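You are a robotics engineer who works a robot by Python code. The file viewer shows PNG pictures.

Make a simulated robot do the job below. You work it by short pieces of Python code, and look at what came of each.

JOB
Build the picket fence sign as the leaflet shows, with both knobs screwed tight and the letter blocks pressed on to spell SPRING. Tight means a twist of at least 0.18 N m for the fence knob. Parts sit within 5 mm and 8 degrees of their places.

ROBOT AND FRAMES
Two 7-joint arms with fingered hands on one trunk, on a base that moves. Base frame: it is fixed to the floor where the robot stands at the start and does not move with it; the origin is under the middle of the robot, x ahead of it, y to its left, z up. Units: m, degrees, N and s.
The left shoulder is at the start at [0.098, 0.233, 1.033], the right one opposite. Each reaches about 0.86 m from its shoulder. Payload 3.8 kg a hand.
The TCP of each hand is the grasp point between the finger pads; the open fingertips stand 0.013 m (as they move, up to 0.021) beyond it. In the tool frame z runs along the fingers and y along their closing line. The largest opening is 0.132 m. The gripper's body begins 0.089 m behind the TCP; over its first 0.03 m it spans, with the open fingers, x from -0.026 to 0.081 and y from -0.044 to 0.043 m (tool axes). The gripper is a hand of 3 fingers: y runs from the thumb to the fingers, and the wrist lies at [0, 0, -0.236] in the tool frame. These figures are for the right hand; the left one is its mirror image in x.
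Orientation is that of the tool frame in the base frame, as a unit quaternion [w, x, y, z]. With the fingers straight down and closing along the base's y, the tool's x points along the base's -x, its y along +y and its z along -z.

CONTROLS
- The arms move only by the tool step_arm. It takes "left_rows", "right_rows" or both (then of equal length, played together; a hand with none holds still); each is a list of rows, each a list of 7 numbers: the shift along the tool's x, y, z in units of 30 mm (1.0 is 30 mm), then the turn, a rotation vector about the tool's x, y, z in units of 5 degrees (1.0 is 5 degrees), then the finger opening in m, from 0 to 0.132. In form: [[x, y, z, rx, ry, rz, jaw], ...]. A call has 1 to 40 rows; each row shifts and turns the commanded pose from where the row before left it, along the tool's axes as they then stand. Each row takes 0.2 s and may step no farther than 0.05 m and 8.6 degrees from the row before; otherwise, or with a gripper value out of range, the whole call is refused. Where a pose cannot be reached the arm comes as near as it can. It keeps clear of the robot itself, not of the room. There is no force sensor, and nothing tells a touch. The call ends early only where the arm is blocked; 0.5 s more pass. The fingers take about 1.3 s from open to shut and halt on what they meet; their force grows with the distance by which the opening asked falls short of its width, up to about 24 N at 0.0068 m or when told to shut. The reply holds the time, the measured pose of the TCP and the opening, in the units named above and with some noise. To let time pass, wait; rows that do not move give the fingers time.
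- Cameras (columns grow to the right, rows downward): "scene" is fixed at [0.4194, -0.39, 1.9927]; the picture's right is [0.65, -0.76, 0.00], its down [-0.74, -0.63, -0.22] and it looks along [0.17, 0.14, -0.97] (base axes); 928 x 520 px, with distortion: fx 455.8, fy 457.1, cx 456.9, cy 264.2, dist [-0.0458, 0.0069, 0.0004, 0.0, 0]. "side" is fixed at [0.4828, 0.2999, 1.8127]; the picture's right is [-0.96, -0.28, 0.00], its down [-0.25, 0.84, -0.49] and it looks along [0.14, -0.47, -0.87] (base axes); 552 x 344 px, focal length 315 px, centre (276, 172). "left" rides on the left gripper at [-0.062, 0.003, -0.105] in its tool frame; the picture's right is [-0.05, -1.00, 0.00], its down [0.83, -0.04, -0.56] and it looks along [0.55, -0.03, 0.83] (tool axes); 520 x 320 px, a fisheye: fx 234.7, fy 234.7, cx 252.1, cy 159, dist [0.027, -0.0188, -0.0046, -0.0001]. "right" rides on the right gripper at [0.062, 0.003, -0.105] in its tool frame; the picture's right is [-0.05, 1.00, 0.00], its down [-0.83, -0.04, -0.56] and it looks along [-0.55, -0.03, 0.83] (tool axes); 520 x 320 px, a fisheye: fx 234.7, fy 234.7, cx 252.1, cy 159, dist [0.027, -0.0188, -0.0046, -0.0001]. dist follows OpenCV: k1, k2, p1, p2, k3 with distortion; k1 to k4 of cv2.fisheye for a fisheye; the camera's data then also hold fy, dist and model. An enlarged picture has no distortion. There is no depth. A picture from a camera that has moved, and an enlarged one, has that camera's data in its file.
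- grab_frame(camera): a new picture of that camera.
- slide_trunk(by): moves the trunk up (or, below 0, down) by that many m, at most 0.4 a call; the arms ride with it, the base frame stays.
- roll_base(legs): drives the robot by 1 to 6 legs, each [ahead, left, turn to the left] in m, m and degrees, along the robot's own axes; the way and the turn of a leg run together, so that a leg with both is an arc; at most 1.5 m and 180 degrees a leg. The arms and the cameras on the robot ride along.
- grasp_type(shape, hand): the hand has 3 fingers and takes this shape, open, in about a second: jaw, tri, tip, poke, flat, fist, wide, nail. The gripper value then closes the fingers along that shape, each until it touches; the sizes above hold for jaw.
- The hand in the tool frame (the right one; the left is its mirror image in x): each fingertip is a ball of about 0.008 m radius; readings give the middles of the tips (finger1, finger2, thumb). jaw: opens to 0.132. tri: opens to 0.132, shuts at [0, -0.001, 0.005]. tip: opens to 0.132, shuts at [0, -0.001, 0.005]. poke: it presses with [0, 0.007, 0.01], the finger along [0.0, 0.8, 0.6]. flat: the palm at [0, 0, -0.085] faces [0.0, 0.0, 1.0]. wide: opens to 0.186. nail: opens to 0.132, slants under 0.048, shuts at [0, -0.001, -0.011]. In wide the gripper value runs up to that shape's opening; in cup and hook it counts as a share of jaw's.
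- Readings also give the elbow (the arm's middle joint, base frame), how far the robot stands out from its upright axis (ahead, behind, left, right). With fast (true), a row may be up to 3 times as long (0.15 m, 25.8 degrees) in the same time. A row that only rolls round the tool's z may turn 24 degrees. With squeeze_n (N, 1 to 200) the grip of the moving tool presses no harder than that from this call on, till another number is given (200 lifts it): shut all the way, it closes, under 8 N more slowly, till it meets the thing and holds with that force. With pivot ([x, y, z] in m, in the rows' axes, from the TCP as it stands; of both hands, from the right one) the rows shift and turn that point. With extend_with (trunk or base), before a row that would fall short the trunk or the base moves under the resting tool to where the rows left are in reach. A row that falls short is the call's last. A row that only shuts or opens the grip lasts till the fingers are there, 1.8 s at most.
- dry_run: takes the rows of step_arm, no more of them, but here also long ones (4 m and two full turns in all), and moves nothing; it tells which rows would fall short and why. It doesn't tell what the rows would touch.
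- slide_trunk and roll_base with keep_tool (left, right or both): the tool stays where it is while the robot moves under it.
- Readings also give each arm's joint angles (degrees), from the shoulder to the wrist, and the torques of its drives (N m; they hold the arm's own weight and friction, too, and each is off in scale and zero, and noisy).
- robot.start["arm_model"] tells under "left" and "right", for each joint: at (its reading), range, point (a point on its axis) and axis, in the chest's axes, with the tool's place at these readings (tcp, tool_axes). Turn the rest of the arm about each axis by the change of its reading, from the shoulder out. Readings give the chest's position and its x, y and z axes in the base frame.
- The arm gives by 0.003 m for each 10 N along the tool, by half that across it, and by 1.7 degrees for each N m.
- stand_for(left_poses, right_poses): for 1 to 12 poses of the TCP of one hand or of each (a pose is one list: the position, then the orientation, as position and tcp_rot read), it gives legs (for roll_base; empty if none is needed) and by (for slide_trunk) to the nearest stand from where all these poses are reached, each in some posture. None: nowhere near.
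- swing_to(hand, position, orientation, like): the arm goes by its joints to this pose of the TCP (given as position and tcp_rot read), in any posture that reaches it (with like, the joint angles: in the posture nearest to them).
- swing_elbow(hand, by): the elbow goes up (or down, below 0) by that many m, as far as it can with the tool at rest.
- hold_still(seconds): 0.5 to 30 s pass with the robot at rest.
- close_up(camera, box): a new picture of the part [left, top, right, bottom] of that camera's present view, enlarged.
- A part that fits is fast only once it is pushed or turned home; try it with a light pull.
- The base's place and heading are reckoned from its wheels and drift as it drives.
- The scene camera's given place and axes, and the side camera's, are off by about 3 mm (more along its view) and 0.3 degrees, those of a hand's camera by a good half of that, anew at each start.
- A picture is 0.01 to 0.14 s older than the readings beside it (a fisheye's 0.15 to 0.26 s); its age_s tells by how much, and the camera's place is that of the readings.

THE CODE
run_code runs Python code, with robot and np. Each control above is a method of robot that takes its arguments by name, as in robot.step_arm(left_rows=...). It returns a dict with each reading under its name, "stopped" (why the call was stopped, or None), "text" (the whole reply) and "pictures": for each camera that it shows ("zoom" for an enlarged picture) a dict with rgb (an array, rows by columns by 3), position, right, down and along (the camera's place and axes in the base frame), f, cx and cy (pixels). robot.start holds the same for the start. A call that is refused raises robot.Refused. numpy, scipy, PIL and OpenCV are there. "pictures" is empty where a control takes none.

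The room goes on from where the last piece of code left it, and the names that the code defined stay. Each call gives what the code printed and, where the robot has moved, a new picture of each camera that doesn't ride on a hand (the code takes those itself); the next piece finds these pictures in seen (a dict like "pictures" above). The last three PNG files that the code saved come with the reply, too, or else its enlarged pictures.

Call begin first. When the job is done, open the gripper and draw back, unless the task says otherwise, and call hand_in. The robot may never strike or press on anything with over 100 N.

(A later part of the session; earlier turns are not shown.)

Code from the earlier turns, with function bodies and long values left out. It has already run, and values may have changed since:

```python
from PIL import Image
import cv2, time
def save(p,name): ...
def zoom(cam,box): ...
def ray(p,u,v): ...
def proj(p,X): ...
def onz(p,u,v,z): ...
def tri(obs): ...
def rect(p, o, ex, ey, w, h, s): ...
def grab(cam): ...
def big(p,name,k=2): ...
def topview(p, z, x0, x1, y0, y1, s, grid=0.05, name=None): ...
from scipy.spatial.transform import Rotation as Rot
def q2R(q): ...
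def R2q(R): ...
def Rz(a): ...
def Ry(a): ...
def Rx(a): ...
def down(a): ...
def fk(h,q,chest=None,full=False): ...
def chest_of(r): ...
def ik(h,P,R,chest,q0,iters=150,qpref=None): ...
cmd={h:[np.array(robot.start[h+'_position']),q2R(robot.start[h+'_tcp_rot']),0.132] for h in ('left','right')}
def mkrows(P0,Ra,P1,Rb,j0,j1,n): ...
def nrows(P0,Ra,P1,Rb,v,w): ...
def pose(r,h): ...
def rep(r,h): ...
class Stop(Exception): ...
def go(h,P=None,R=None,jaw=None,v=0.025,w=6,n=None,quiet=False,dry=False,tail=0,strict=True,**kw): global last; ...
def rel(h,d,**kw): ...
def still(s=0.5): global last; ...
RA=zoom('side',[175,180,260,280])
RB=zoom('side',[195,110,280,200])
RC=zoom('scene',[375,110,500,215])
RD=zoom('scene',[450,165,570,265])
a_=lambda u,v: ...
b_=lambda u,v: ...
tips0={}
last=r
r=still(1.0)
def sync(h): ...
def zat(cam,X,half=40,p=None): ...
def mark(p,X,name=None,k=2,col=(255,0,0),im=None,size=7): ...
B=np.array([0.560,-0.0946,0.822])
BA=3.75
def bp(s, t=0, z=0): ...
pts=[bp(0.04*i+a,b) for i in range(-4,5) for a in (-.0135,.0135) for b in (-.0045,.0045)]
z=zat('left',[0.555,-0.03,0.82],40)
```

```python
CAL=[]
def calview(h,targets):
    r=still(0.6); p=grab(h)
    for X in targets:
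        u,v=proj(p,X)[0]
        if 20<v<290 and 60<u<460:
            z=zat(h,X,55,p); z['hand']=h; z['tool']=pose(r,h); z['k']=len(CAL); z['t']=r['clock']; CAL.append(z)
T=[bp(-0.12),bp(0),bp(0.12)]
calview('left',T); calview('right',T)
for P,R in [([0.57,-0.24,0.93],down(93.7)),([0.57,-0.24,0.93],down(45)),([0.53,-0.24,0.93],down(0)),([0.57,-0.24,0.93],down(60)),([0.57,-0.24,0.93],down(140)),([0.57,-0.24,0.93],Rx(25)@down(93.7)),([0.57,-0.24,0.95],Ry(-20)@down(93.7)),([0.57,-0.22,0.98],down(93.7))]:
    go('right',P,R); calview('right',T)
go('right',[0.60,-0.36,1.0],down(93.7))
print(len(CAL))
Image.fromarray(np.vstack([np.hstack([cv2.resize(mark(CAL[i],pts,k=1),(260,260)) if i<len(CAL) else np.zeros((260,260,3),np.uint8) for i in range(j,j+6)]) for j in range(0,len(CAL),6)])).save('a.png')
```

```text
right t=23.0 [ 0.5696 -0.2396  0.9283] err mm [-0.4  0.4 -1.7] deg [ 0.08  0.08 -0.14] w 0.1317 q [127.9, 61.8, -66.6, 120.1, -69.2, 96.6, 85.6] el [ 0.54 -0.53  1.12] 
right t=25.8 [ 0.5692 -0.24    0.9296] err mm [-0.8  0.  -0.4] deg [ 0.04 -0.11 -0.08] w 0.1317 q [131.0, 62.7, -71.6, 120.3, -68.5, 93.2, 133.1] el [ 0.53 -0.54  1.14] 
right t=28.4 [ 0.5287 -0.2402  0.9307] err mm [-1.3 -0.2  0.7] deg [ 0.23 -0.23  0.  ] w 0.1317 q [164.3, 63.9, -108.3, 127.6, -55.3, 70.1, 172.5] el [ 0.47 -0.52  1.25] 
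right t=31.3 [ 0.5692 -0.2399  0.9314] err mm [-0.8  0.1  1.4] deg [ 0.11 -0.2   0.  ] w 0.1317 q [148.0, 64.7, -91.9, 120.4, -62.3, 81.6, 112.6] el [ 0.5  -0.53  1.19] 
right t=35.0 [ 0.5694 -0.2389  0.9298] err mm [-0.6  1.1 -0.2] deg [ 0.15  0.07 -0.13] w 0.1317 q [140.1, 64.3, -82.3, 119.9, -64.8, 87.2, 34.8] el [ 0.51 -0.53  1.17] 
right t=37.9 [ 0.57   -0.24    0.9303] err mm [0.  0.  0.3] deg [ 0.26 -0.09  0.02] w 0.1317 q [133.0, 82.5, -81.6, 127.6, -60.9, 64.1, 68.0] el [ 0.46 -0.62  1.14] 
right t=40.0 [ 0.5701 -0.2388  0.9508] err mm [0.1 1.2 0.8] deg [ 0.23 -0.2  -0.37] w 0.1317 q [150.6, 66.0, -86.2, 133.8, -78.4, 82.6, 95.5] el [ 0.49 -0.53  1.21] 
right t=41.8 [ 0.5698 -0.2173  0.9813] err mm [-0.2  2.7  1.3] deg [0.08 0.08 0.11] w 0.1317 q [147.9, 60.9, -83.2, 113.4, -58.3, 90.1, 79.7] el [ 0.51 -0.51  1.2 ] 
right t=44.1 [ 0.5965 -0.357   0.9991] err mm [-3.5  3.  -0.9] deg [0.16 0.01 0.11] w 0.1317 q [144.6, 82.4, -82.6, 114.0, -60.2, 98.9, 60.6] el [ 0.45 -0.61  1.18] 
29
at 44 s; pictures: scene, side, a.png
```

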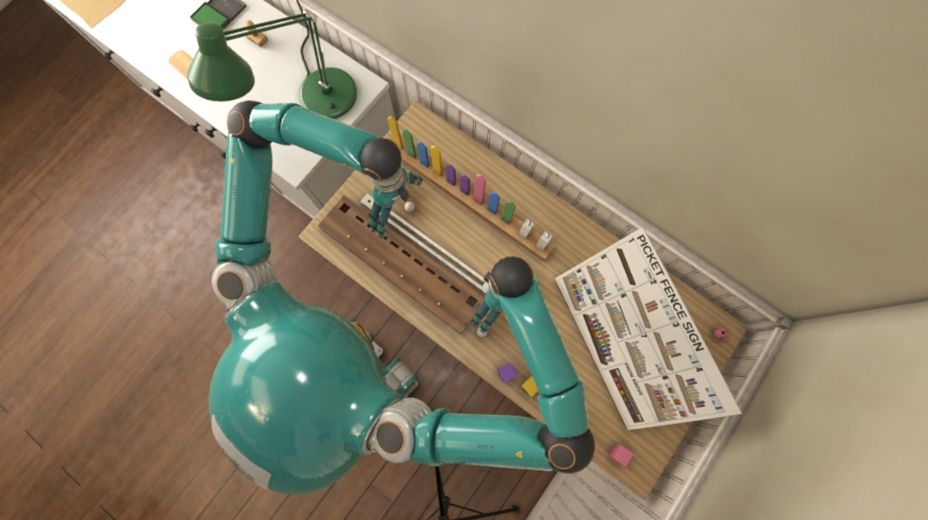

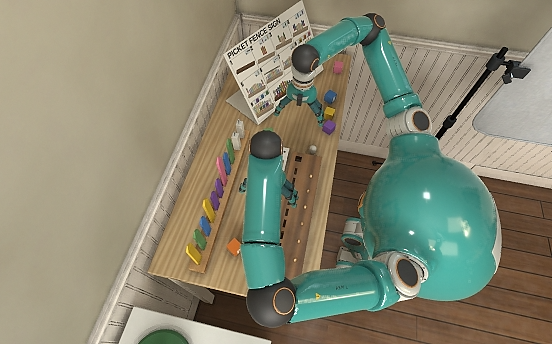

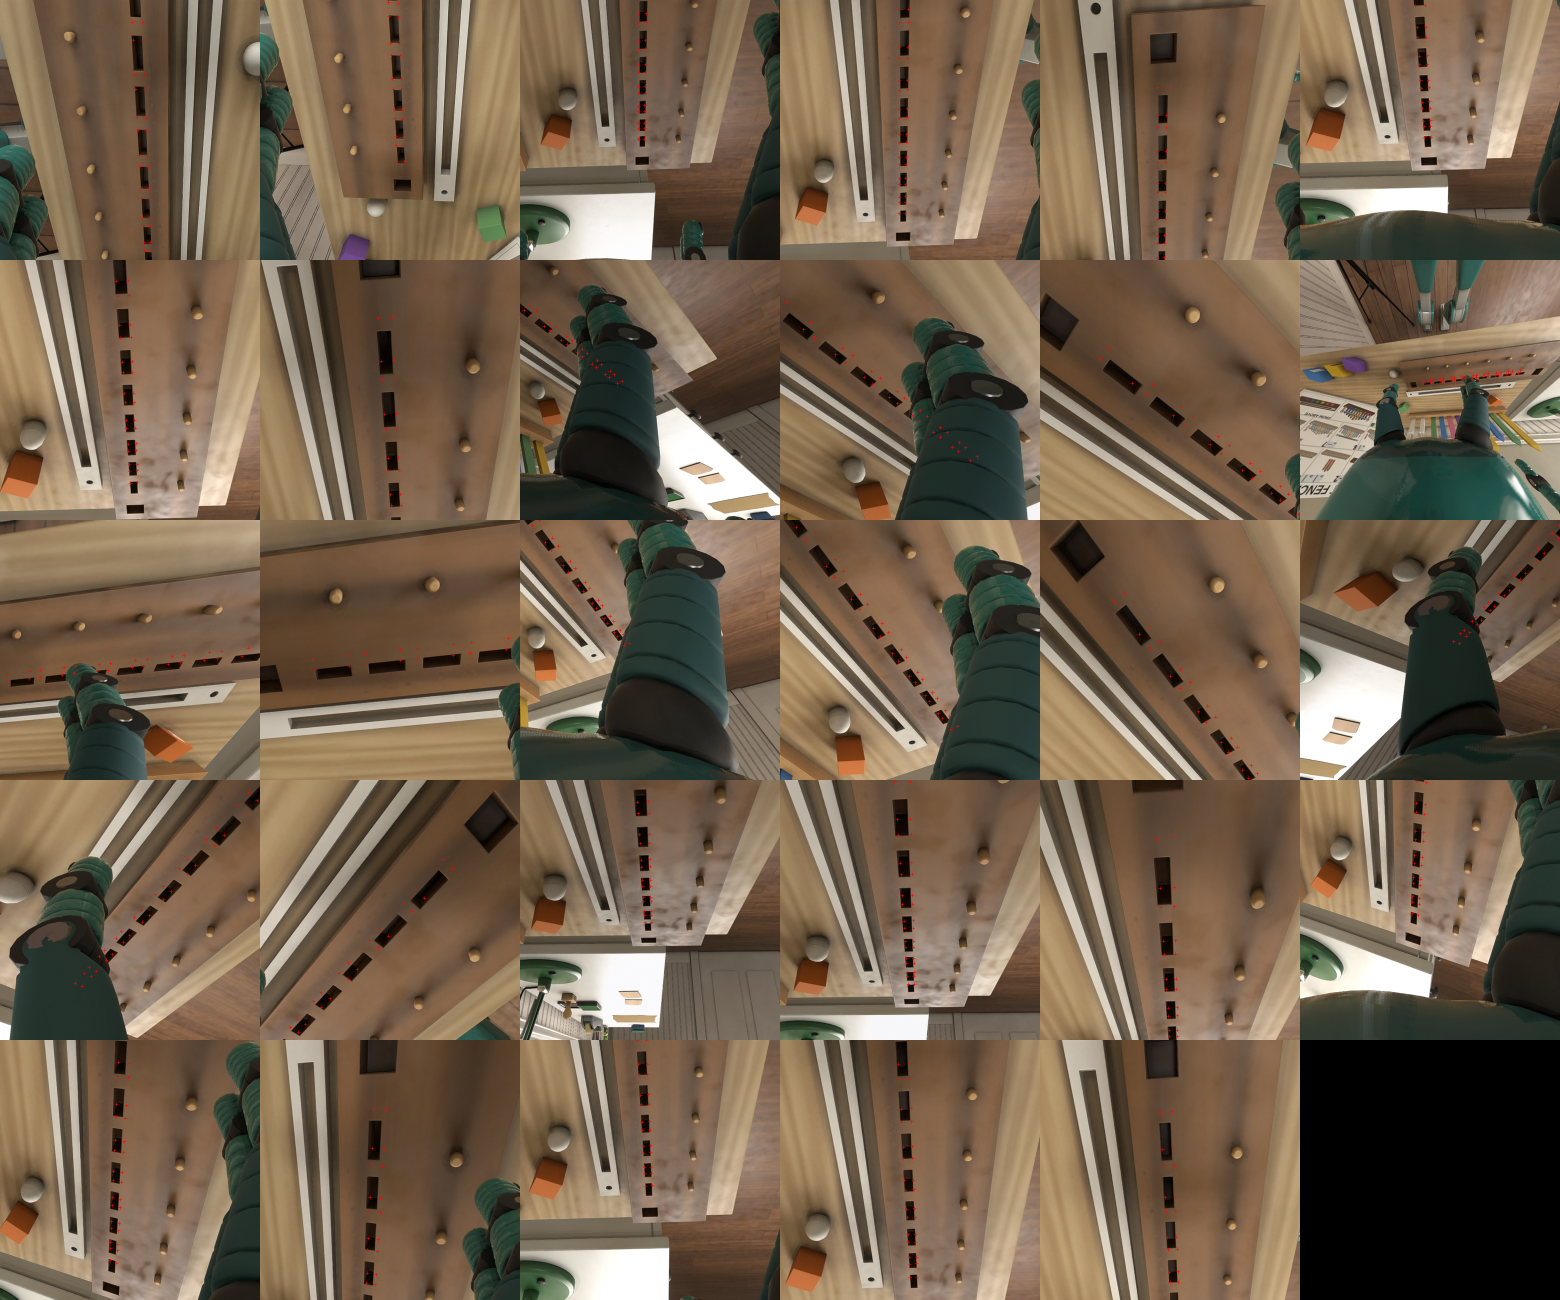

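```python
def lampgap(r):
    P,R,pts,_=fk('left',r['left_joint angles'],chest_of(r),True)
    seg=np.vstack([np.linspace(pts[1],pts[3],12),np.linspace(pts[3],pts[5],12)])
    g=9
    for c,rad,z in (((0.567,0.412),0.075,1.115),((0.575,0.41),0.06,1.15),((0.585,0.405),0.04,1.2),((0.593,0.403),0.035,1.245)):
        dh=np.maximum(0,np.linalg.norm(seg[:,:2]-c,axis=1)-rad); g=min(g,np.hypot(dh,seg[:,2]-z).min()-0.055)
    return round(float(g),3)
print(lampgap(last))
sync('left')
T=[bp(-0.06),bp(0.02),bp(0.1)]
for P,R in [([0.57,-0.09,0.93],down(93.7)),([0.57,-0.09,0.93],down(50)),([0.57,-0.09,0.93],down(0)),([0.57,-0.09,0.93],down(140)),([0.57,-0.09,0.93],down(175)),([0.57,-0.13,0.93],Rx(-22)@down(93.7)),([0.57,-0.09,0.95],Ry(-20)@down(93.7)),([0.57,-0.06,0.98],down(93.7))]:
    go('left',P,R); calview('left',T); print(lampgap(last))
print(len(CAL))
```

```text
0.086
left t=45.6 [ 0.5683 -0.0891  0.9275] err mm [-1.7  0.9 -2.5] deg [ 0.24  0.09 -0.14] w 0.1318 q [138.5, 59.0, -79.7, 117.8, -66.2, 88.3, 92.7] el [0.54 0.21 1.16] 
0.085
left t=48.1 [ 0.5718 -0.0926  0.9289] err mm [ 1.8 -2.6 -1.1] deg [ 0.05 -0.1   0.05] w 0.1318 q [134.0, 57.9, -74.3, 117.2, -68.1, 91.8, 50.2] el [0.54 0.21 1.14] 
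0.081
left t=50.8 [ 0.5703 -0.0913  0.9313] err mm [ 0.3 -1.3  1.3] deg [ 0.11 -0.11  0.  ] w 0.1318 q [129.6, 56.6, -68.5, 117.2, -70.0, 95.7, 1.9] el [0.55 0.2  1.12] 
0.079
left t=56.5 [ 0.5686 -0.0914  0.9283] err mm [-1.4 -1.4 -1.7] deg [-0.07  0.15  0.23] w 0.1318 q [143.3, 59.2, -85.6, 117.5, -64.0, 84.5, 137.5] el [0.53 0.2  1.18] 
0.096
left t=58.6 [ 0.5698 -0.0924  0.9288] err mm [-0.2 -2.4 -1.2] deg [ 0.11 -0.12 -0.27] w 0.1318 q [147.8, 59.3, -90.9, 117.5, -62.1, 81.4, 170.4] el [0.52 0.2  1.2 ] 
0.107
left t=62.4 [ 0.5709 -0.13    0.9287] err mm [ 0.9  0.  -1.3] deg [-0.2   0.04 -0.32] w 0.1318 q [132.1, 67.4, -75.8, 123.1, -67.1, 68.1, 88.8] el [0.52 0.25 1.13] 
0.037
left t=64.4 [ 0.5711 -0.0894  0.9499] err mm [ 1.1  0.6 -0.1] deg [-0.05 -0.14 -0.17] w 0.1318 q [147.6, 60.7, -81.9, 131.1, -79.2, 85.5, 105.8] el [0.52 0.21 1.2 ] 
0.103
left t=66.1 [ 0.5715 -0.0624  0.9783] err mm [ 1.5 -2.4 -1.7] deg [-0.17  0.16 -0.21] w 0.1318 q [144.6, 64.7, -79.8, 115.6, -59.6, 92.4, 86.9] el [0.51 0.23 1.19] 
0.081
52
at 67 s; pictures: scene, side, 167_zoom.png, 168_zoom.png, 169_zoom.png
```

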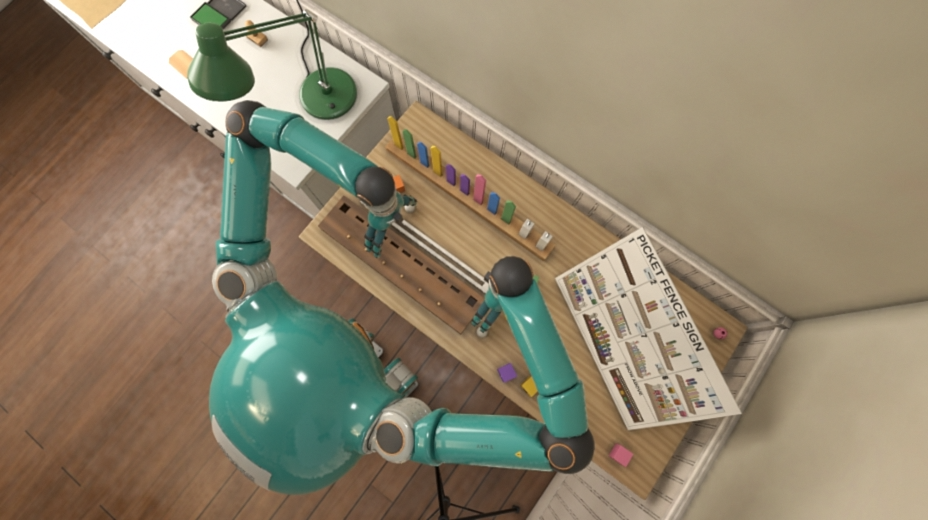

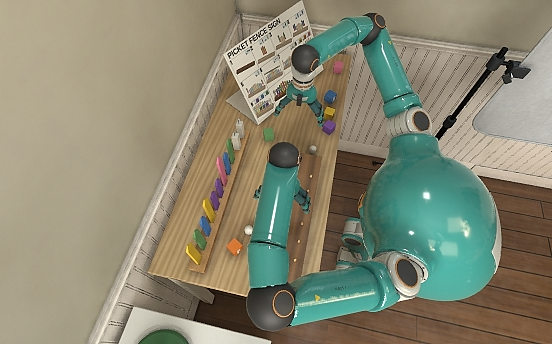

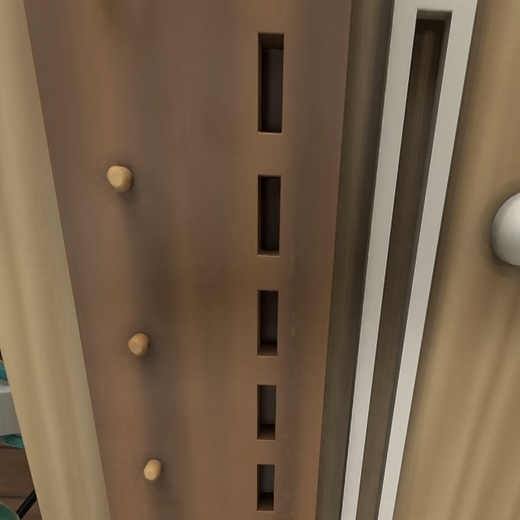

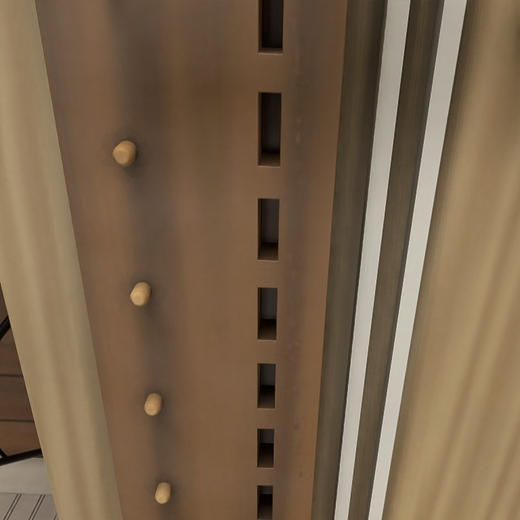

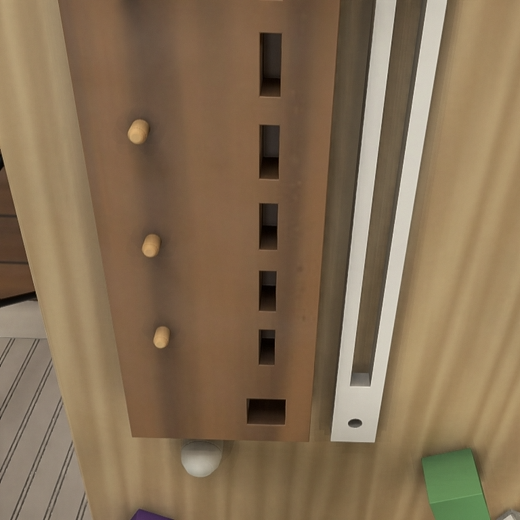

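```python
from scipy.optimize import least_squares
from scipy.ndimage import map_coordinates, gaussian_filter1d
HE={'left':np.zeros(6),'right':np.zeros(6)}
def corr(p,he=None):
    he=HE[p['hand']] if he is None else he
    C=np.array([p['right'],p['down'],p['along']]).T
    U,_,Vt=np.linalg.svd(C); C=U@Vt
    C2=C@Rot.from_rotvec(he[3:]).as_matrix()
    return dict(p,position=np.array(p['position'])+C@he[:3],right=C2[:,0],down=C2[:,1],along=C2[:,2])
def samp(p,X,ch=None):
    sh=X.shape[:-1]; uv=proj(p,X.reshape(-1,3)); H,W=p['rgb'].shape[:2]
    ok=(uv[:,0]>1)&(uv[:,0]<W-2)&(uv[:,1]>1)&(uv[:,1]<H-2)
    o=np.stack([map_coordinates(p['rgb'][...,c].astype(np.float32),[uv[:,1],uv[:,0]],order=1) for c in range(3)],-1)
    o[~ok]=np.nan
    return o.reshape(*sh,3)
def baseframe(b):
    a=np.radians(b[3]); return np.array(b[:3]),np.array([np.sin(a),-np.cos(a),0]),np.array([np.cos(a),np.sin(a),0])
G=dict(L=0.027,W=0.009,pitch=0.04,ps=0.213,pw=0.023)
def holes(g):
    return [(-g['ps'],g['pw'],g['pw'])]+[(g['pitch']*i,g['L'],g['W']) for i in range(-4,5)]+[(g['ps'],g['pw'],g['pw'])]
def edge(b,g,i,k):
    o,es,et=baseframe(b); s,L,W=holes(g)[i]
    n=[es,-es,et,-et][k]; t=[et,et,es,es][k]; d=[L,L,W,W][k]/2; l=[W,W,L,L][k]/2
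    return o+s*es+n*d,n,t,l
def find_edges(p,b,g,rng=0.0015,idx=range(11)):
    out=[]; ds=np.arange(-rng-0.0008,rng+0.0008,0.00005)
    for i in idx:
        for k in range(4):
            c,n,t,l=edge(b,g,i,k)
            uv=proj(p,[c,c+n*0.001,c+t*0.001]); H,W=p['rgb'].shape[:2]
            if not(0<uv[0,0]<W and 0<uv[0,1]<H): continue
            tt=uv[2]-uv[0]; tt/=np.linalg.norm(tt); res=abs(np.cross(np.r_[tt,0],np.r_[uv[1]-uv[0],0])[2])
            if res<1.3: continue
            X=c+np.linspace(-.6,.6,9)[:,None,None]*l*t+ds[None,:,None]*n
            I=samp(p,X)
            if np.isnan(I).any(): continue
            I=I.mean(0); out_c=I[-8:].mean(0)
            if not(out_c[0]>1.08*out_c[1] and out_c[0]>45): continue
            gr=gaussian_filter1d(I[:,0],0.6/res/0.05,order=1); j=16+np.argmax(gr[16:-16])
            if gr[j]*20/res<6 or j in (16,len(gr)-17): continue
            out.append((i,k,proj(p,c+ds[j]*n)[0],res))
    return out
def coarse(p,b,g):
    o,es,et=baseframe(b); s=2000
    im=rect(p,o-0.25*es-0.03*et,es,et,0.5,0.06,s)[...,0].astype(np.float32)
    val=rect(dict(p,rgb=np.full_like(p['rgb'],255)),o-0.25*es-0.03*et,es,et,0.5,0.06,s)[...,0]>250
    m=np.zeros(im.shape,np.float32)
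    for c,L,W in holes(g): m[int((0.03-W/2)*s):int((0.03+W/2)*s),int((0.25+c-L/2)*s):int((0.25+c+L/2)*s)]=1
    ring=cv2.dilate(m,np.ones((9,9)))-m; best=None
    for du in range(-26,27):
        for dv in range(-16,17):
            a=np.roll(m,(dv,du),(0,1))*val; r_=np.roll(ring,(dv,du),(0,1))*val
            if a.sum()<500: continue
            sc=(im*r_).sum()/r_.sum()-(im*a).sum()/a.sum()
            if best is None or sc>best[0]: best=(sc,du/s,dv/s)
    if best is None: return None
    return np.r_[o+best[1]*es+best[2]*et,b[3]],best
b0=np.array([0.5595,-0.089,0.820,3.75])
OBS=[]
for p in CAL:
    if p['f']<400: continue
    c=coarse(p,b0,G)
    if c is None: continue
    e=find_edges(p,c[0],G,0.002); print(p['k'],p['hand'],int(p['f']),np.round(c[1],4),len(e),end=' | ')
    if len(e)>=8: OBS.append((p,e))
def unpack(x):
    return x[:4],dict(L=x[4],W=x[5],pitch=x[6],ps=x[7],pw=x[8]),{'left':x[9:15],'right':x[15:21]}
def eres(pc,e,b,g):
    r=[]
    for i,k,uv,res in e:
        c,n,t,l=edge(b,g,i,k); r.append((onz(pc,uv[0],uv[1],b[2])-c)@n*1000*min(1,res/3))
    return r
def resid(x):
    b,g,he=unpack(x); r=[]
    for p,e in OBS: r+=eres(corr(p,he[p['hand']]),e,b,g)
    return np.r_[r,x[9:12]*100,x[15:18]*100,x[12:15]*50,x[18:21]*50]
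x0=np.r_[b0,.027,.009,.04,.213,.023,np.zeros(12)]
sol=least_squares(resid,x0,loss='soft_l1',f_scale=0.2,x_scale=[1e-3]*3+[.1]+[1e-3]*17,max_nfev=25)
b1,G,HE=unpack(sol.x); print('\n',b1,G,HE,np.median(np.abs(sol.fun)),len(sol.fun))
```

```text
0 left 574 [55.8642  0.005   0.    ] 17 | 1 left 617 [57.5856  0.008   0.0005] 17 | 2 right 583 [65.274  -0.013  -0.0005] 10 | 3 right 621 [70.8149 -0.0125 -0.0005] 16 | 4 right 598 [61.732  -0.007  -0.0005] 15 | 5 right 557 [67.362  -0.013   0.0015] 15 | 6 right 613 [67.0332 -0.013   0.0015] 20 | 7 right 609 [53.156 -0.007  0.002] 11 | 9 right 520 [28.8529 -0.008   0.006 ] 12 | 10 right 595 [47.7276 -0.0075  0.006 ] 15 | 13 right 609 [29.1926  0.0035  0.008 ] 10 | 14 right 444 [59.8374 -0.013   0.0045] 11 | 15 right 561 [56.7304 -0.013   0.0045] 17 | 16 right 601 [55.3174 -0.0065  0.0045] 16 | 17 right 406 [36.0194 -0.012  -0.003 ] 9 | 18 right 543 [46.1266 -0.0095 -0.003 ] 16 | 19 right 598 [54.3992 -0.0085 -0.003 ] 14 | 20 right 627 [40.8975 -0.013   0.002 ] 16 | 21 right 629 [43.6245 -0.013   0.002 ] 18 | 22 right 556 [67.813  -0.0125  0.0025] 12 | 23 right 545 [63.8935 -0.013   0.003 ] 14 | 24 right 596 [57.6508 -0.013   0.003 ] 20 | 25 right 578 [48.2659 -0.0045  0.0035] 14 | 26 right 595 [66.0417 -0.013   0.001 ] 15 | 27 right 637 [66.5437 -0.013   0.0015] 17 | 28 right 574 [52.6456 -0.0015  0.002 ] 13 | 29 left 545 [63.5306  0.003   0.0015] 12 | 30 left 606 [60.8057  0.0075  0.0015] 14 | 31 left 628 [48.6242  0.011   0.002 ] 16 | 32 left 508 [63.6135  0.     -0.001 ] 14 | 33 left 610 [58.8162  0.004  -0.0005] 17 | 34 left 601 [50.7391  0.0055  0.    ] 16 | 35 left 553 [59.9023 -0.0015 -0.001 ] 13 | 36 left 588 [60.9033  0.0025 -0.0005] 12 | 37 left 454 [54.7775  0.005   0.    ] 15 | 38 left 519 [61.0156  0.002   0.003 ] 15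 | 39 left 583 [52.3717  0.0065  0.0035] 16 | 40 left 552 [41.9038  0.0075  0.0035] 15 | 41 left 516 [61.1753  0.      0.002 ] 13 | 42 left 568 [57.1743  0.005   0.003 ] 13 | 43 left 442 [46.8116  0.0085  0.003 ] 13 | 44 left 546 [62.3177  0.007   0.001 ] 14 | 45 left 600 [47.8932  0.01    0.001 ] 14 | 46 left 496 [60.6927  0.0025  0.003 ] 12 | 47 left 560 [55.5384  0.0065  0.0035] 14 | 48 left 603 [52.8804  0.008   0.0035] 16 | 49 left 544 [61.0599  0.0035  0.    ] 15 | 50 left 611 [56.9631  0.0075  0.0005] 17 | 51 left 632 [55.4473  0.0085  0.001 ] 16 | 
 [ 0.5612 -0.0905  0.8316  3.4691] {'L': np.float64(0.02700862985746671), 'W': np.float64(0.008760365241911849), 'pitch': np.float64(0.04014927230254851), 'ps': np.float64(0.2128751659629806), 'pw': np.float64(0.023072841072024074)} {'left': array([-0.0003,  0.0027, -0.0023,  0.004 ,  0.0011,  0.0124]), 'right': array([ 0.0015, -0.0027, -0.001 , -0.0023, -0.007 ,  0.0052])} 0.16027280732428514 724
at 67 s; pictures: none, as the robot has not moved
```

```python
for it in range(2):
    OBS=[]
    for p in CAL:
        if p['f']<400: continue
        e=find_edges(corr(p),b1,G,0.002 if it==0 else 0.0012)
        if len(e)>=8: OBS.append((p,e))
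    sol=least_squares(resid,sol.x,loss='soft_l1',f_scale=0.15,x_scale=[1e-3]*3+[.1]+[1e-3]*17,max_nfev=25)
    b1,G,HE=unpack(sol.x); print(b1,{k:round(float(v),5) for k,v in G.items()},HE,np.median(np.abs(sol.fun)),len(sol.fun))
def fitbase(views,b,g=None,free=(0,1,2,3),prior=(3e-3,3e-3,2e-3,0.5)):
    g=g or G; free=list(free); pr=np.array(prior)[free]
    def f(d):
        bb=b.copy(); bb[free]+=d*pr
        return np.r_[sum([eres(pc,e,bb,g) for pc,e in views],[]),d*0.1]
    s=least_squares(f,np.zeros(len(free)),loss='soft_l1',f_scale=0.1); bb=b.copy(); bb[free]+=s.x*pr
    return bb,np.median(np.abs(s.fun))
for t in sorted(set((p['t'],p['hand']) for p,e in OBS)):
    vs=[(corr(p),e) for p,e in OBS if (p['t'],p['hand'])==t]
    bb,m=fitbase(vs,b1); print(t,((bb-b1)*[1e3,1e3,1e3,1]).round(2),round(m,3))
```

```text
[ 0.5613 -0.0904  0.8315  3.3741] {'L': 0.02704, 'W': 0.00875, 'pitch': 0.04024, 'ps': 0.21398, 'pw': 0.02303} {'left': array([ 0.0003,  0.0023, -0.0024,  0.0027, -0.0011,  0.0128]), 'right': array([ 0.0018, -0.0032, -0.0007, -0.0036, -0.008 ,  0.0067])} 0.18025570726095919 979
[ 0.5615 -0.0903  0.8317  3.3109] {'L': 0.02706, 'W': 0.00877, 'pitch': 0.04026, 'ps': 0.21415, 'pw': 0.02307} {'left': array([ 0.0004,  0.0016, -0.0028,  0.0001, -0.0012,  0.0134]), 'right': array([ 0.0018, -0.0031, -0.001 , -0.0037, -0.0086,  0.0076])} 0.1439093184640639 934
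(21.0, 'left') [-0.12 -0.38 -0.99  0.11] 0.035
(21.6, 'right') [-0.13 -0.08 -1.   -0.08] 0.016
(23.6, 'right') [ 0.15  0.42 -1.35 -0.11] 0.019
(26.4, 'right') [-0.19  0.01  0.03  0.08] 0.027
(29.0, 'right') [ 0.31 -1.03  0.07  0.08] 0.027
(31.9, 'right') [-0.17 -0.11 -0.33 -0.12] 0.031
(35.6, 'right') [ 0.01  0.25  0.09 -0.06] 0.028
(38.5, 'right') [ 0.04  0.56 -2.74  0.03] 0.02
(40.6, 'right') [ 0.03  0.32 -0.1   0.05] 0.015
(42.4, 'right') [-0.09  1.05 -0.7   0.02] 0.027
(46.2, 'left') [ 0.29 -0.38  0.52  0.07] 0.029
(48.7, 'left') [-0.13  0.81  0.08  0.05] 0.051
(51.4, 'left') [-0.13 -0.25 -0.7   0.08] 0.057
(57.1, 'left') [ 0.03 -0.01  0.21 -0.1 ] 0.036
(59.2, 'left') [-0.    0.07  0.13 -0.  ] 0.116
(63.0, 'left') [0.24 0.02 0.2  0.28] 0.018
(65.0, 'left') [-0.04  0.69  0.14  0.03] 0.029
(66.7, 'left') [-0.64 -0.69 -0.32  0.03] 0.029
at 67 s; pictures: none, as the robot has not moved
```

```python
still(); sync('right')
def tst(h,d,n=1,tail=0):
    P0=pose(last,h)[0]; r=rel(h,d,n=n,quiet=True,tail=tail); P1=pose(r,h)[0]; t=r['clock']; r=still(0.6); P2=pose(r,h)[0]
    print(np.array(d)*1000,'->',((P1-P0)*1000).round(1),((P2-P0)*1000).round(1),'err',((P2-cmd[h][0])*1000).round(1),t,r[h+'_tcp_rot'],r[h+'_joint angles'],r['chest position'])
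for i in range(2): tst('right',[0,0,0])
for i in range(5): tst('right',[0.0004,0,0])
for i in range(5): tst('right',[-0.0004,0,0])
for i in range(4): tst('right',[0,0.0005,0])
for i in range(4): tst('right',[0,0,-0.005])
for i in range(2): tst('right',[0,0,0.01])
```

```text
[0 0 0] -> [ 0.   0.  -0.1] [ 0.   0.  -0.1] err [ 0.   0.  -0.1] 67.5 [-0.001, 0.729, -0.684, 0.0] [145.8, 82.4, -83.9, 113.9, -60.0, 98.6, 60.4] [0.2178, -0.1496, 1.0257]
[0 0 0] -> [0. 0. 0.] [0. 0. 0.] err [ 0.   0.  -0.1] 68.4 [-0.001, 0.729, -0.684, 0.0] [145.8, 82.4, -83.9, 113.9, -60.0, 98.6, 60.4] [0.2178, -0.1496, 1.0257]
[0.4 0.  0. ] -> [ 1.8 -1.6 -0.6] [ 1.8 -1.6 -0.7] err [ 1.4 -1.6 -0.8] 69.5 [-0.001, 0.729, -0.684, 0.0] [145.7, 82.2, -83.9, 113.6, -60.1, 98.6, 60.2] [0.2178, -0.1496, 1.0257]
[0.4 0.  0. ] -> [ 0.8 -0.8  2.2] [ 0.5 -0.5  1.7] err [ 1.5 -2.1  0.9] 70.8 [-0.001, 0.729, -0.684, 0.0] [145.7, 82.3, -83.8, 113.5, -60.1, 98.7, 60.1] [0.2178, -0.1496, 1.0257]
[0.4 0.  0. ] -> [ 1.4 -0.7  0. ] [ 1.4 -0.7  0. ] err [ 2.5 -2.8  0.9] 71.8 [-0.001, 0.729, -0.684, 0.0] [145.6, 82.1, -83.9, 113.2, -60.2, 98.7, 59.9] [0.2178, -0.1496, 1.0257]
[0.4 0.  0. ] -> [0. 0. 0.] [0.  0.  0.1] err [ 2.1 -2.8  1. ] 72.7 [-0.001, 0.729, -0.684, 0.0] [145.6, 82.1, -83.9, 113.2, -60.2, 98.7, 59.9] [0.2178, -0.1496, 1.0257]
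[0.4 0.  0. ] -> [ 0.4 -0.7 -0.3] [ 0.5 -0.7 -0.2] err [ 2.2 -3.5  0.8] 73.8 [-0.001, 0.729, -0.684, 0.0] [145.6, 82.2, -83.8, 113.0, -60.2, 98.9, 59.7] [0.2178, -0.1496, 1.0257]
[-0.4  0.   0. ] -> [0.4 0.8 0.8] [0.3 0.9 0.8] err [ 2.9 -2.6  1.6] 74.9 [-0.001, 0.73, -0.683, 0.001] [145.7, 82.1, -83.8, 113.1, -60.1, 98.9, 59.9] [0.2178, -0.1496, 1.0257]
[-0.4  0.   0. ] -> [-1.  -0.7  0.1] [-1.  -0.7  0.2] err [ 2.3 -3.3  1.8] 76.0 [0.0, 0.73, -0.684, 0.001] [145.7, 82.3, -83.7, 113.3, -60.1, 98.9, 59.9] [0.2178, -0.1496, 1.0257]
[-0.4  0.   0. ] -> [ 0.   0.1 -0.1] [ 0.   0.1 -0.1] err [ 2.7 -3.2  1.7] 76.9 [0.0, 0.73, -0.684, 0.001] [145.7, 82.3, -83.7, 113.3, -60.1, 98.9, 59.9] [0.2178, -0.1496, 1.0257]
[-0.4  0.   0. ] -> [0. 0. 0.] [0. 0. 0.] err [ 3.1 -3.2  1.7] 77.8 [0.0, 0.73, -0.684, 0.001] [145.7, 82.3, -83.7, 113.3, -60.1, 98.9, 59.9] [0.2178, -0.1496, 1.0257]
[-0.4  0.   0. ] -> [-2.9 -0.8 -0.2] [-0.5 -0.1  0.2] err [ 3.  -3.3  1.9] 79.1 [0.0, 0.73, -0.684, 0.001] [145.6, 82.3, -83.7, 113.4, -60.0, 98.9, 60.1] [0.2178, -0.1496, 1.0257]
[0.  0.5 0. ] -> [-0.1  0.  -0.1] [-0.1  0.  -0.1] err [ 2.9 -3.8  1.8] 79.9 [0.0, 0.73, -0.684, 0.001] [145.6, 82.3, -83.7, 113.5, -60.0, 98.9, 60.1] [0.2178, -0.1496, 1.0257]
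[0.  0.5 0. ] -> [-0.3  3.3 -0.4] [-0.2  3.2 -0.3] err [ 2.7 -1.1  1.5] 80.9 [0.0, 0.73, -0.683, 0.001] [145.6, 82.1, -83.7, 113.4, -60.0, 98.8, 60.2] [0.2178, -0.1496, 1.0257]
[0.  0.5 0. ] -> [ 1.8 -1.4  0.1] [ 1.8 -1.4  0. ] err [ 4.5 -3.   1.5] 82.0 [0.0, 0.73, -0.684, 0.001] [145.6, 81.9, -83.7, 113.2, -60.1, 98.8, 60.2] [0.2178, -0.1496, 1.0257]
[0.  0.5 0. ] -> [0. 0. 0.] [0. 0. 0.] err [ 4.5 -3.5  1.5] 82.9 [0.0, 0.73, -0.684, 0.001] [145.6, 81.9, -83.7, 113.2, -60.1, 98.8, 60.2] [0.2178, -0.1496, 1.0257]
[ 0.  0. -5.] -> [-2.9  0.3 -6.2] [-2.9  0.5 -6. ] err [ 1.6 -3.   0.5] 84.0 [0.0, 0.73, -0.684, 0.001] [145.1, 82.3, -83.7, 114.0, -60.4, 98.2, 60.4] [0.2178, -0.1496, 1.0257]
[ 0.  0. -5.] -> [ 1.1 -0.1 -4.5] [ 1.  -0.2 -4.5] err [ 2.6 -3.2  1. ] 85.2 [0.0, 0.73, -0.684, 0.001] [144.5, 82.3, -83.9, 114.6, -60.9, 97.5, 60.5] [0.2178, -0.1496, 1.0257]
[ 0.  0. -5.] -> [ 0.6 -0.4 -5.3] [ 0.4 -0.4 -5.1] err [ 3.  -3.6  0.9] 86.2 [0.0, 0.73, -0.684, 0.001] [143.9, 82.5, -84.0, 115.1, -61.4, 96.9, 60.7] [0.2178, -0.1496, 1.0257]
[ 0.  0. -5.] -> [-0.1  1.2 -3.8] [-0.1  1.2 -3.9] err [ 2.9 -2.4  2. ] 87.4 [0.0, 0.73, -0.684, 0.001] [143.4, 82.6, -84.1, 115.6, -61.8, 96.4, 60.8] [0.2178, -0.1496, 1.0257]
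[ 0.  0. 10.] -> [ 0.9 -0.9  9.4] [ 1.  -1.   9.1] err [ 3.9 -3.4  1.1] 88.6 [0.0, 0.73, -0.683, 0.001] [144.2, 82.1, -83.5, 114.3, -61.0, 97.8, 60.5] [0.2178, -0.1496, 1.0257]
[ 0.  0. 10.] -> [-0.9  0.8  9.9] [-0.7  0.8  9.9] err [ 3.2 -2.6  1. ] 89.8 [0.0, 0.73, -0.683, 0.001] [145.0, 81.8, -82.8, 113.1, -60.2, 99.2, 60.3] [0.2178, -0.1496, 1.0257]
at 90 s; pictures: scene, side
```

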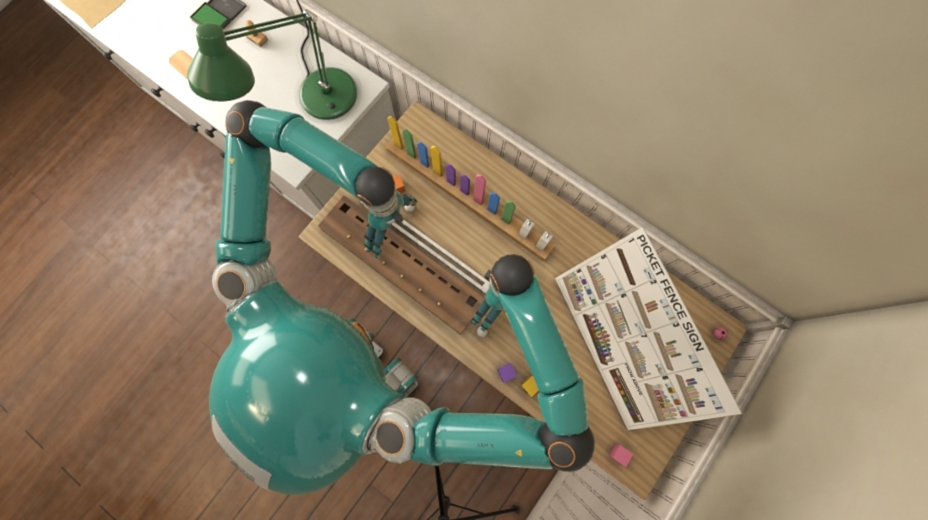

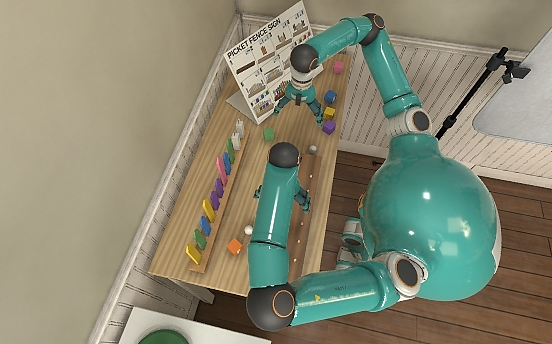

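```python
cmd['right'][0]=cmd['right'][0]+[0.003,-0.003,0.0012]
def hz(h,X,half=40,p=None):
    p=p or grab(h); p['hand']=h
    z=zat(h,X,half,corr(p)); z['hand']=h; return corr(z)
def bpos(s,t=0,z=0,b=None):
    o,es,et=baseframe(b1 if b is None else b); return o+s*es+t*et+[0,0,z]
def seebase(h,s):
    z=hz(h,bpos(s),55); b=b1
    for rng in (0.002,0.001):
        e=find_edges(z,b,G,rng); b,m=fitbase([(z,e)],b)
    return b,m,len(e)
go('left',[0.558,-0.06,0.96],down(93.3)); still(0.6)
h='left'; Pr=pose(last,h)[0]; br=seebase(h,0)[0]
for d in [[0,0,0]]+[[0.0004,0,0]]*5+[[-0.0004,0,0]]*5+[[0,0.0006,0]]*3+[[0,0,-0.003]]*5:
    r=rel(h,d,quiet=True); r=still(0.6); P=pose(r,h)[0]; b,m,n=seebase(h,0)
    print(np.array(d)*1e3,'cmd',((cmd[h][0]-Pr)*1e3).round(1),'read',((P-Pr)*1e3).round(1),'seen',((P-Pr-(b-br)[:3])*1e3).round(2),round(b[3],2),round(m,3),n)
big(grab('left'),'a.png')
```

```text
left t=91.1 [ 0.5578 -0.0609  0.9591] err mm [-0.2 -0.9 -0.9] deg [ 0.08 -0.08 -0.3 ] w 0.1318 q [143.2, 65.2, -80.1, 120.0, -61.1, 90.0, 89.4] el [0.51 0.24 1.18] 
[0. 0. 0.] cmd [0.  1.1 0.6] read [-0.1  0.   0. ] seen [-0.11 -0.1   0.06] 3.41 0.006 22
[0.4 0.  0. ] cmd [0.4 1.1 0.6] read [ 0.9 -0.9 -1. ] seen [ 1.56 -0.14 -0.74] 3.3 0.007 22
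[0.4 0.  0. ] cmd [0.8 1.1 0.6] read [ 0.5  0.8 -0.9] seen [ 0.18 -0.45 -1.74] 3.36 0.019 23
[0.4 0.  0. ] cmd [1.2 1.1 0.6] read [1.  0.  0.6] seen [ 1.12 -1.24  0.96] 3.41 0.015 23
[0.4 0.  0. ] cmd [1.6 1.1 0.6] read [1.8 0.8 0.1] seen [ 2.34 -0.43 -0.64] 3.43 0.028 23
[0.4 0.  0. ] cmd [2.  1.1 0.6] read [1.8 0.7 0.2] seen [ 2.32 -0.53 -0.59] 3.44 0.02 23
[-0.4  0.   0. ] cmd [1.6 1.1 0.6] read [1.8 0.8 0.2] seen [ 2.33 -0.4  -0.57] 3.43 0.025 23
[-0.4  0.   0. ] cmd [1.2 1.1 0.6] read [1.8 0.8 0.2] seen [ 2.32 -0.38 -0.61] 3.42 0.021 23
[-0.4  0.   0. ] cmd [0.8 1.1 0.6] read [-0.3  0.4 -0.7] seen [ 1.13 -0.71 -1.16] 3.31 0.015 23
[-0.4  0.   0. ] cmd [0.4 1.1 0.6] read [-0.3  0.4 -0.7] seen [ 1.07 -0.78 -1.21] 3.3 0.012 23
[-0.4  0.   0. ] cmd [0.  1.1 0.6] read [-0.3  0.4 -0.7] seen [ 1.06 -0.7  -1.24] 3.3 0.019 23
[0.  0.6 0. ] cmd [0.  1.7 0.6] read [-0.8  1.4 -0.6] seen [-0.1   1.23 -0.87] 3.42 0.028 22
[0.  0.6 0. ] cmd [0.  2.3 0.6] read [-0.8  1.4 -0.6] seen [-0.09  1.23 -0.9 ] 3.42 0.028 22
[0.  0.6 0. ] cmd [0.  2.9 0.6] read [ 0.9  3.  -0.1] seen [ 1.99  2.64 -0.31] 3.28 0.027 23
[ 0.  0. -3.] cmd [ 0.   2.9 -2.4] read [-0.5  3.3 -3.5] seen [ 0.69  2.81 -3.95] 3.34 0.029 23
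[ 0.  0. -3.] cmd [ 0.   2.9 -5.4] read [ 0.3  2.3 -6.4] seen [ 0.79  2.56 -6.59] 3.35 0.022 22
[ 0.  0. -3.] cmd [ 0.   2.9 -8.4] read [-0.9  4.5 -9.5] seen [-0.68  4.43 -9.62] 3.38 0.018 22
[ 0.  0. -3.] cmd [  0.    2.9 -11.4] read [ -0.6   3.2 -12.5] seen [  0.59   3.12 -13.17] 3.31 0.005 22
[ 0.  0. -3.] cmd [  0.    2.9 -14.4] read [  0.3   2.1 -15.1] seen [  0.52   2.17 -15.8 ] 3.31 0.027 21
at 111 s; pictures: scene, side, a.png
```

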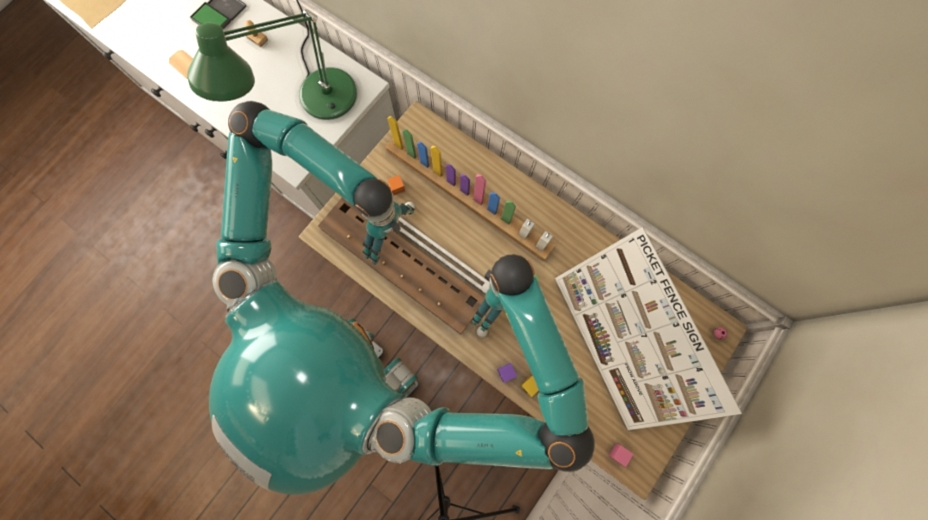

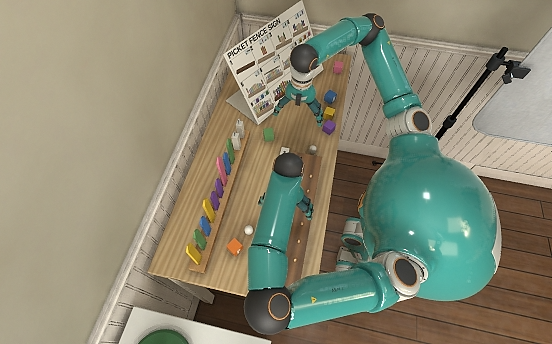

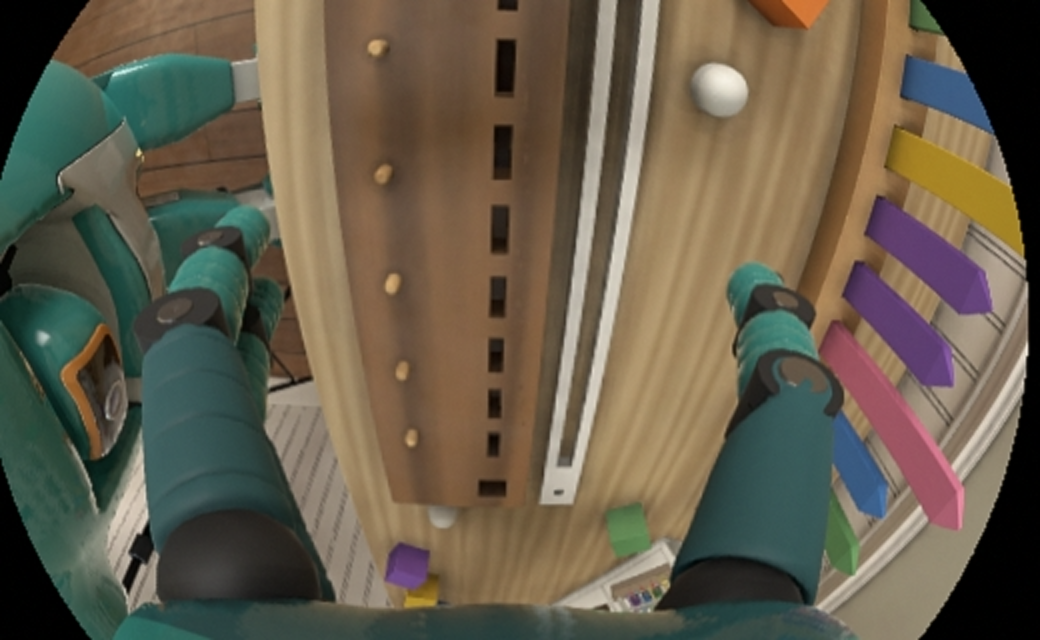

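```python
go('left',[0.62,0.0,1.0],down(140)); print(lampgap(last))
go('right',[0.62,-0.30,1.0],down(45)); still(0.6)
def w2h(X):
    X=np.array(X); return b1[:3]+Rz(b1[3]-3.75)@(X-np.array([0.560,-0.0946,0.823]))
tp=[w2h(tips0[k]) for k in ('y1','g1','b1','y2','p1','p2','k','b2','g2','P1','P2')]
def hg(h):
    p=grab(h); p['hand']=h; return corr(p)
VL=hg('left'); VR=hg('right')
mark(VL,tp,'a.png'); mark(VR,tp,'b.png');
```

```text
left t=113.2 [ 0.6221 -0.0004  1.    ] err mm [ 2.1 -0.4  0. ] deg [-0.22  0.08 -0.24] w 0.1318 q [146.9, 71.9, -85.8, 107.4, -60.1, 95.9, 117.7] el [0.49 0.26 1.19] 
0.063
right t=115.3 [ 0.6211 -0.2987  0.9993] err mm [ 1.1  1.3 -0.7] deg [-0.07  0.47 -0.44] w 0.1317 q [150.9, 71.1, -90.9, 106.5, -58.3, 94.0, 111.4] el [ 0.48 -0.56  1.2 ]
at 116 s; pictures: scene, side, a.png, b.png
```

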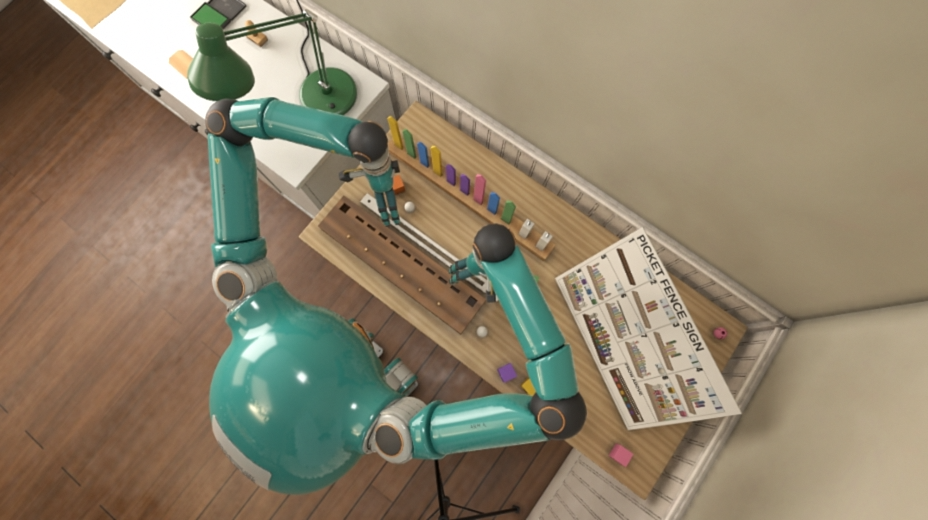

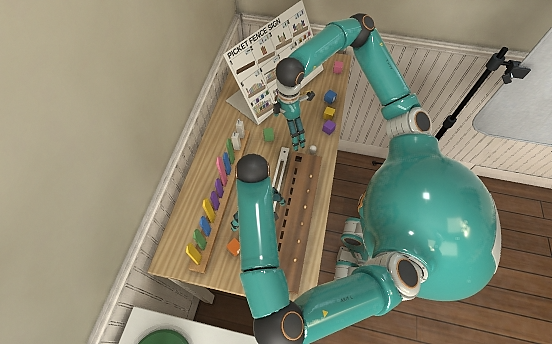

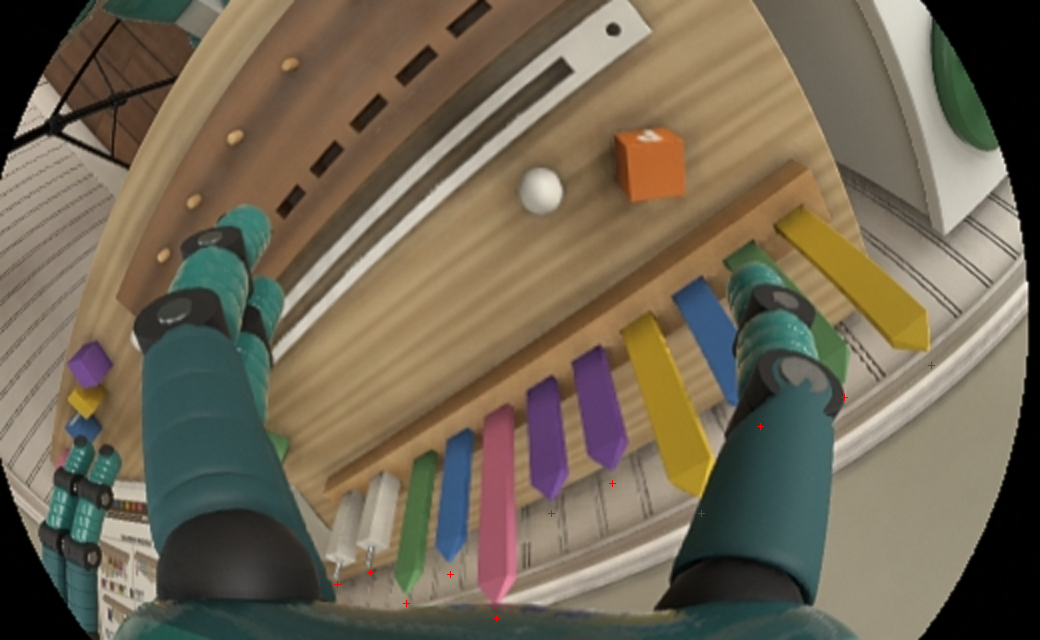

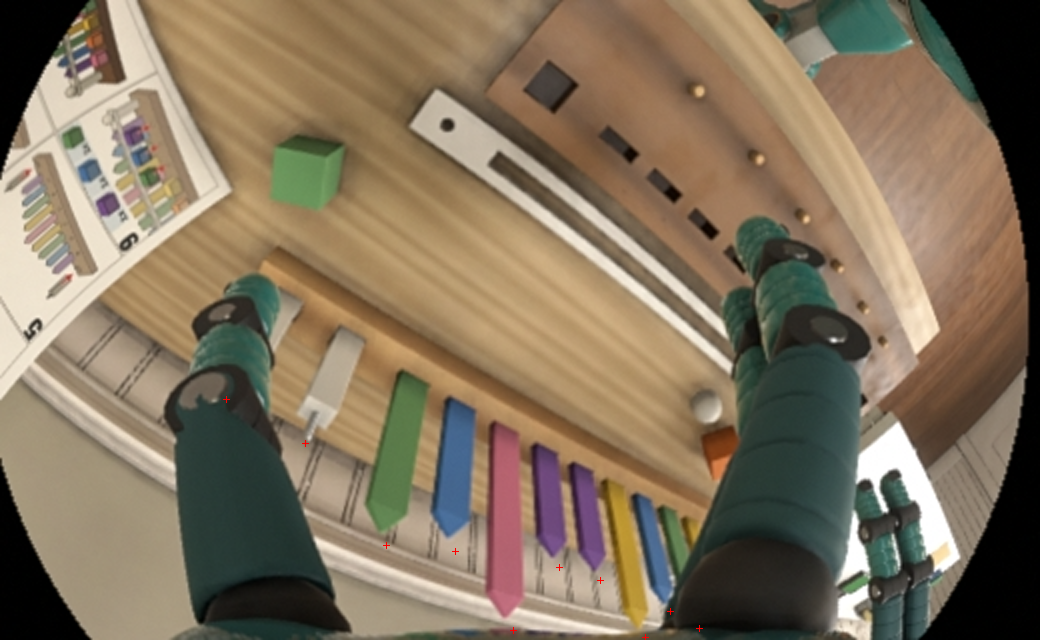

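```python
def d2(p,u,v,k=2): return (p,(u+.5)/k-.5,(v+.5)/k-.5)
for n,a,b in [('y2',(698,497),(640,629)),('p1',(613,471),(599,572)),('p2',(553,501),(557,557)),('k',(498,606),(507,617)),('b2',(451,562),(451,539)),('g2',(407,595),(384,533)),('P1',(370,573),(307,440)),('rackcorner',(327,485),(261,262)),('knob',(541,190),(706,407))]:
    X,e=tri([d2(VL,*a),d2(VR,*b)]); print(n,X,np.round(e[0],4),tips0.get(n))
ZL=hz('left',[0.793,-0.1,0.9],60); ZR=hz('right',[0.793,-0.16,0.9],60); big(ZL,'a.png'); big(ZR,'b.png')
for h in ('left','right'):
    print(go(h,[0.794,-0.14,1.02],down(93.3),dry=True))
```

```text
y2 [ 0.7888 -0.004   0.9813] 0.0015 [ 0.7834 -0.0072  0.9824]
p1 [ 0.7905 -0.0481  0.9376] 0.0004 [ 0.7873 -0.0523  0.9377]
p2 [ 0.794  -0.0939  0.9361] 0.0002 [ 0.7903 -0.0975  0.9374]
k [ 0.7978 -0.1413  0.9953] 0.0002 [ 0.7929 -0.1423  0.9964]
b2 [ 0.8004 -0.1864  0.9503] 0.0007 [ 0.7971 -0.1873  0.9519]
g2 [ 0.8024 -0.2332  0.9656] 0.0001 [ 0.8004 -0.2338  0.9651]
P1 [ 0.8076 -0.2947  0.9283] 0.0015 [ 0.8085 -0.2973  0.9198]
rackcorner [ 0.7936 -0.3839  0.8111] 0.0065 [0.7547 0.1626 0.8094]
knob [ 0.6683 -0.0025  0.81  ] 0.0023 None
every row is in reach
left fingertips at the last pose, as now bent (base frame): [[0.72, -0.133, 1.014], [0.721, -0.157, 1.014], [0.869, -0.137, 1.015]]
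every row is in reach
right fingertips at the last pose, as now bent (base frame): [[0.721, -0.156, 1.015], [0.72, -0.132, 1.015], [0.869, -0.136, 1.016]]
at 116 s; pictures: scene, side, a.png, b.png
```

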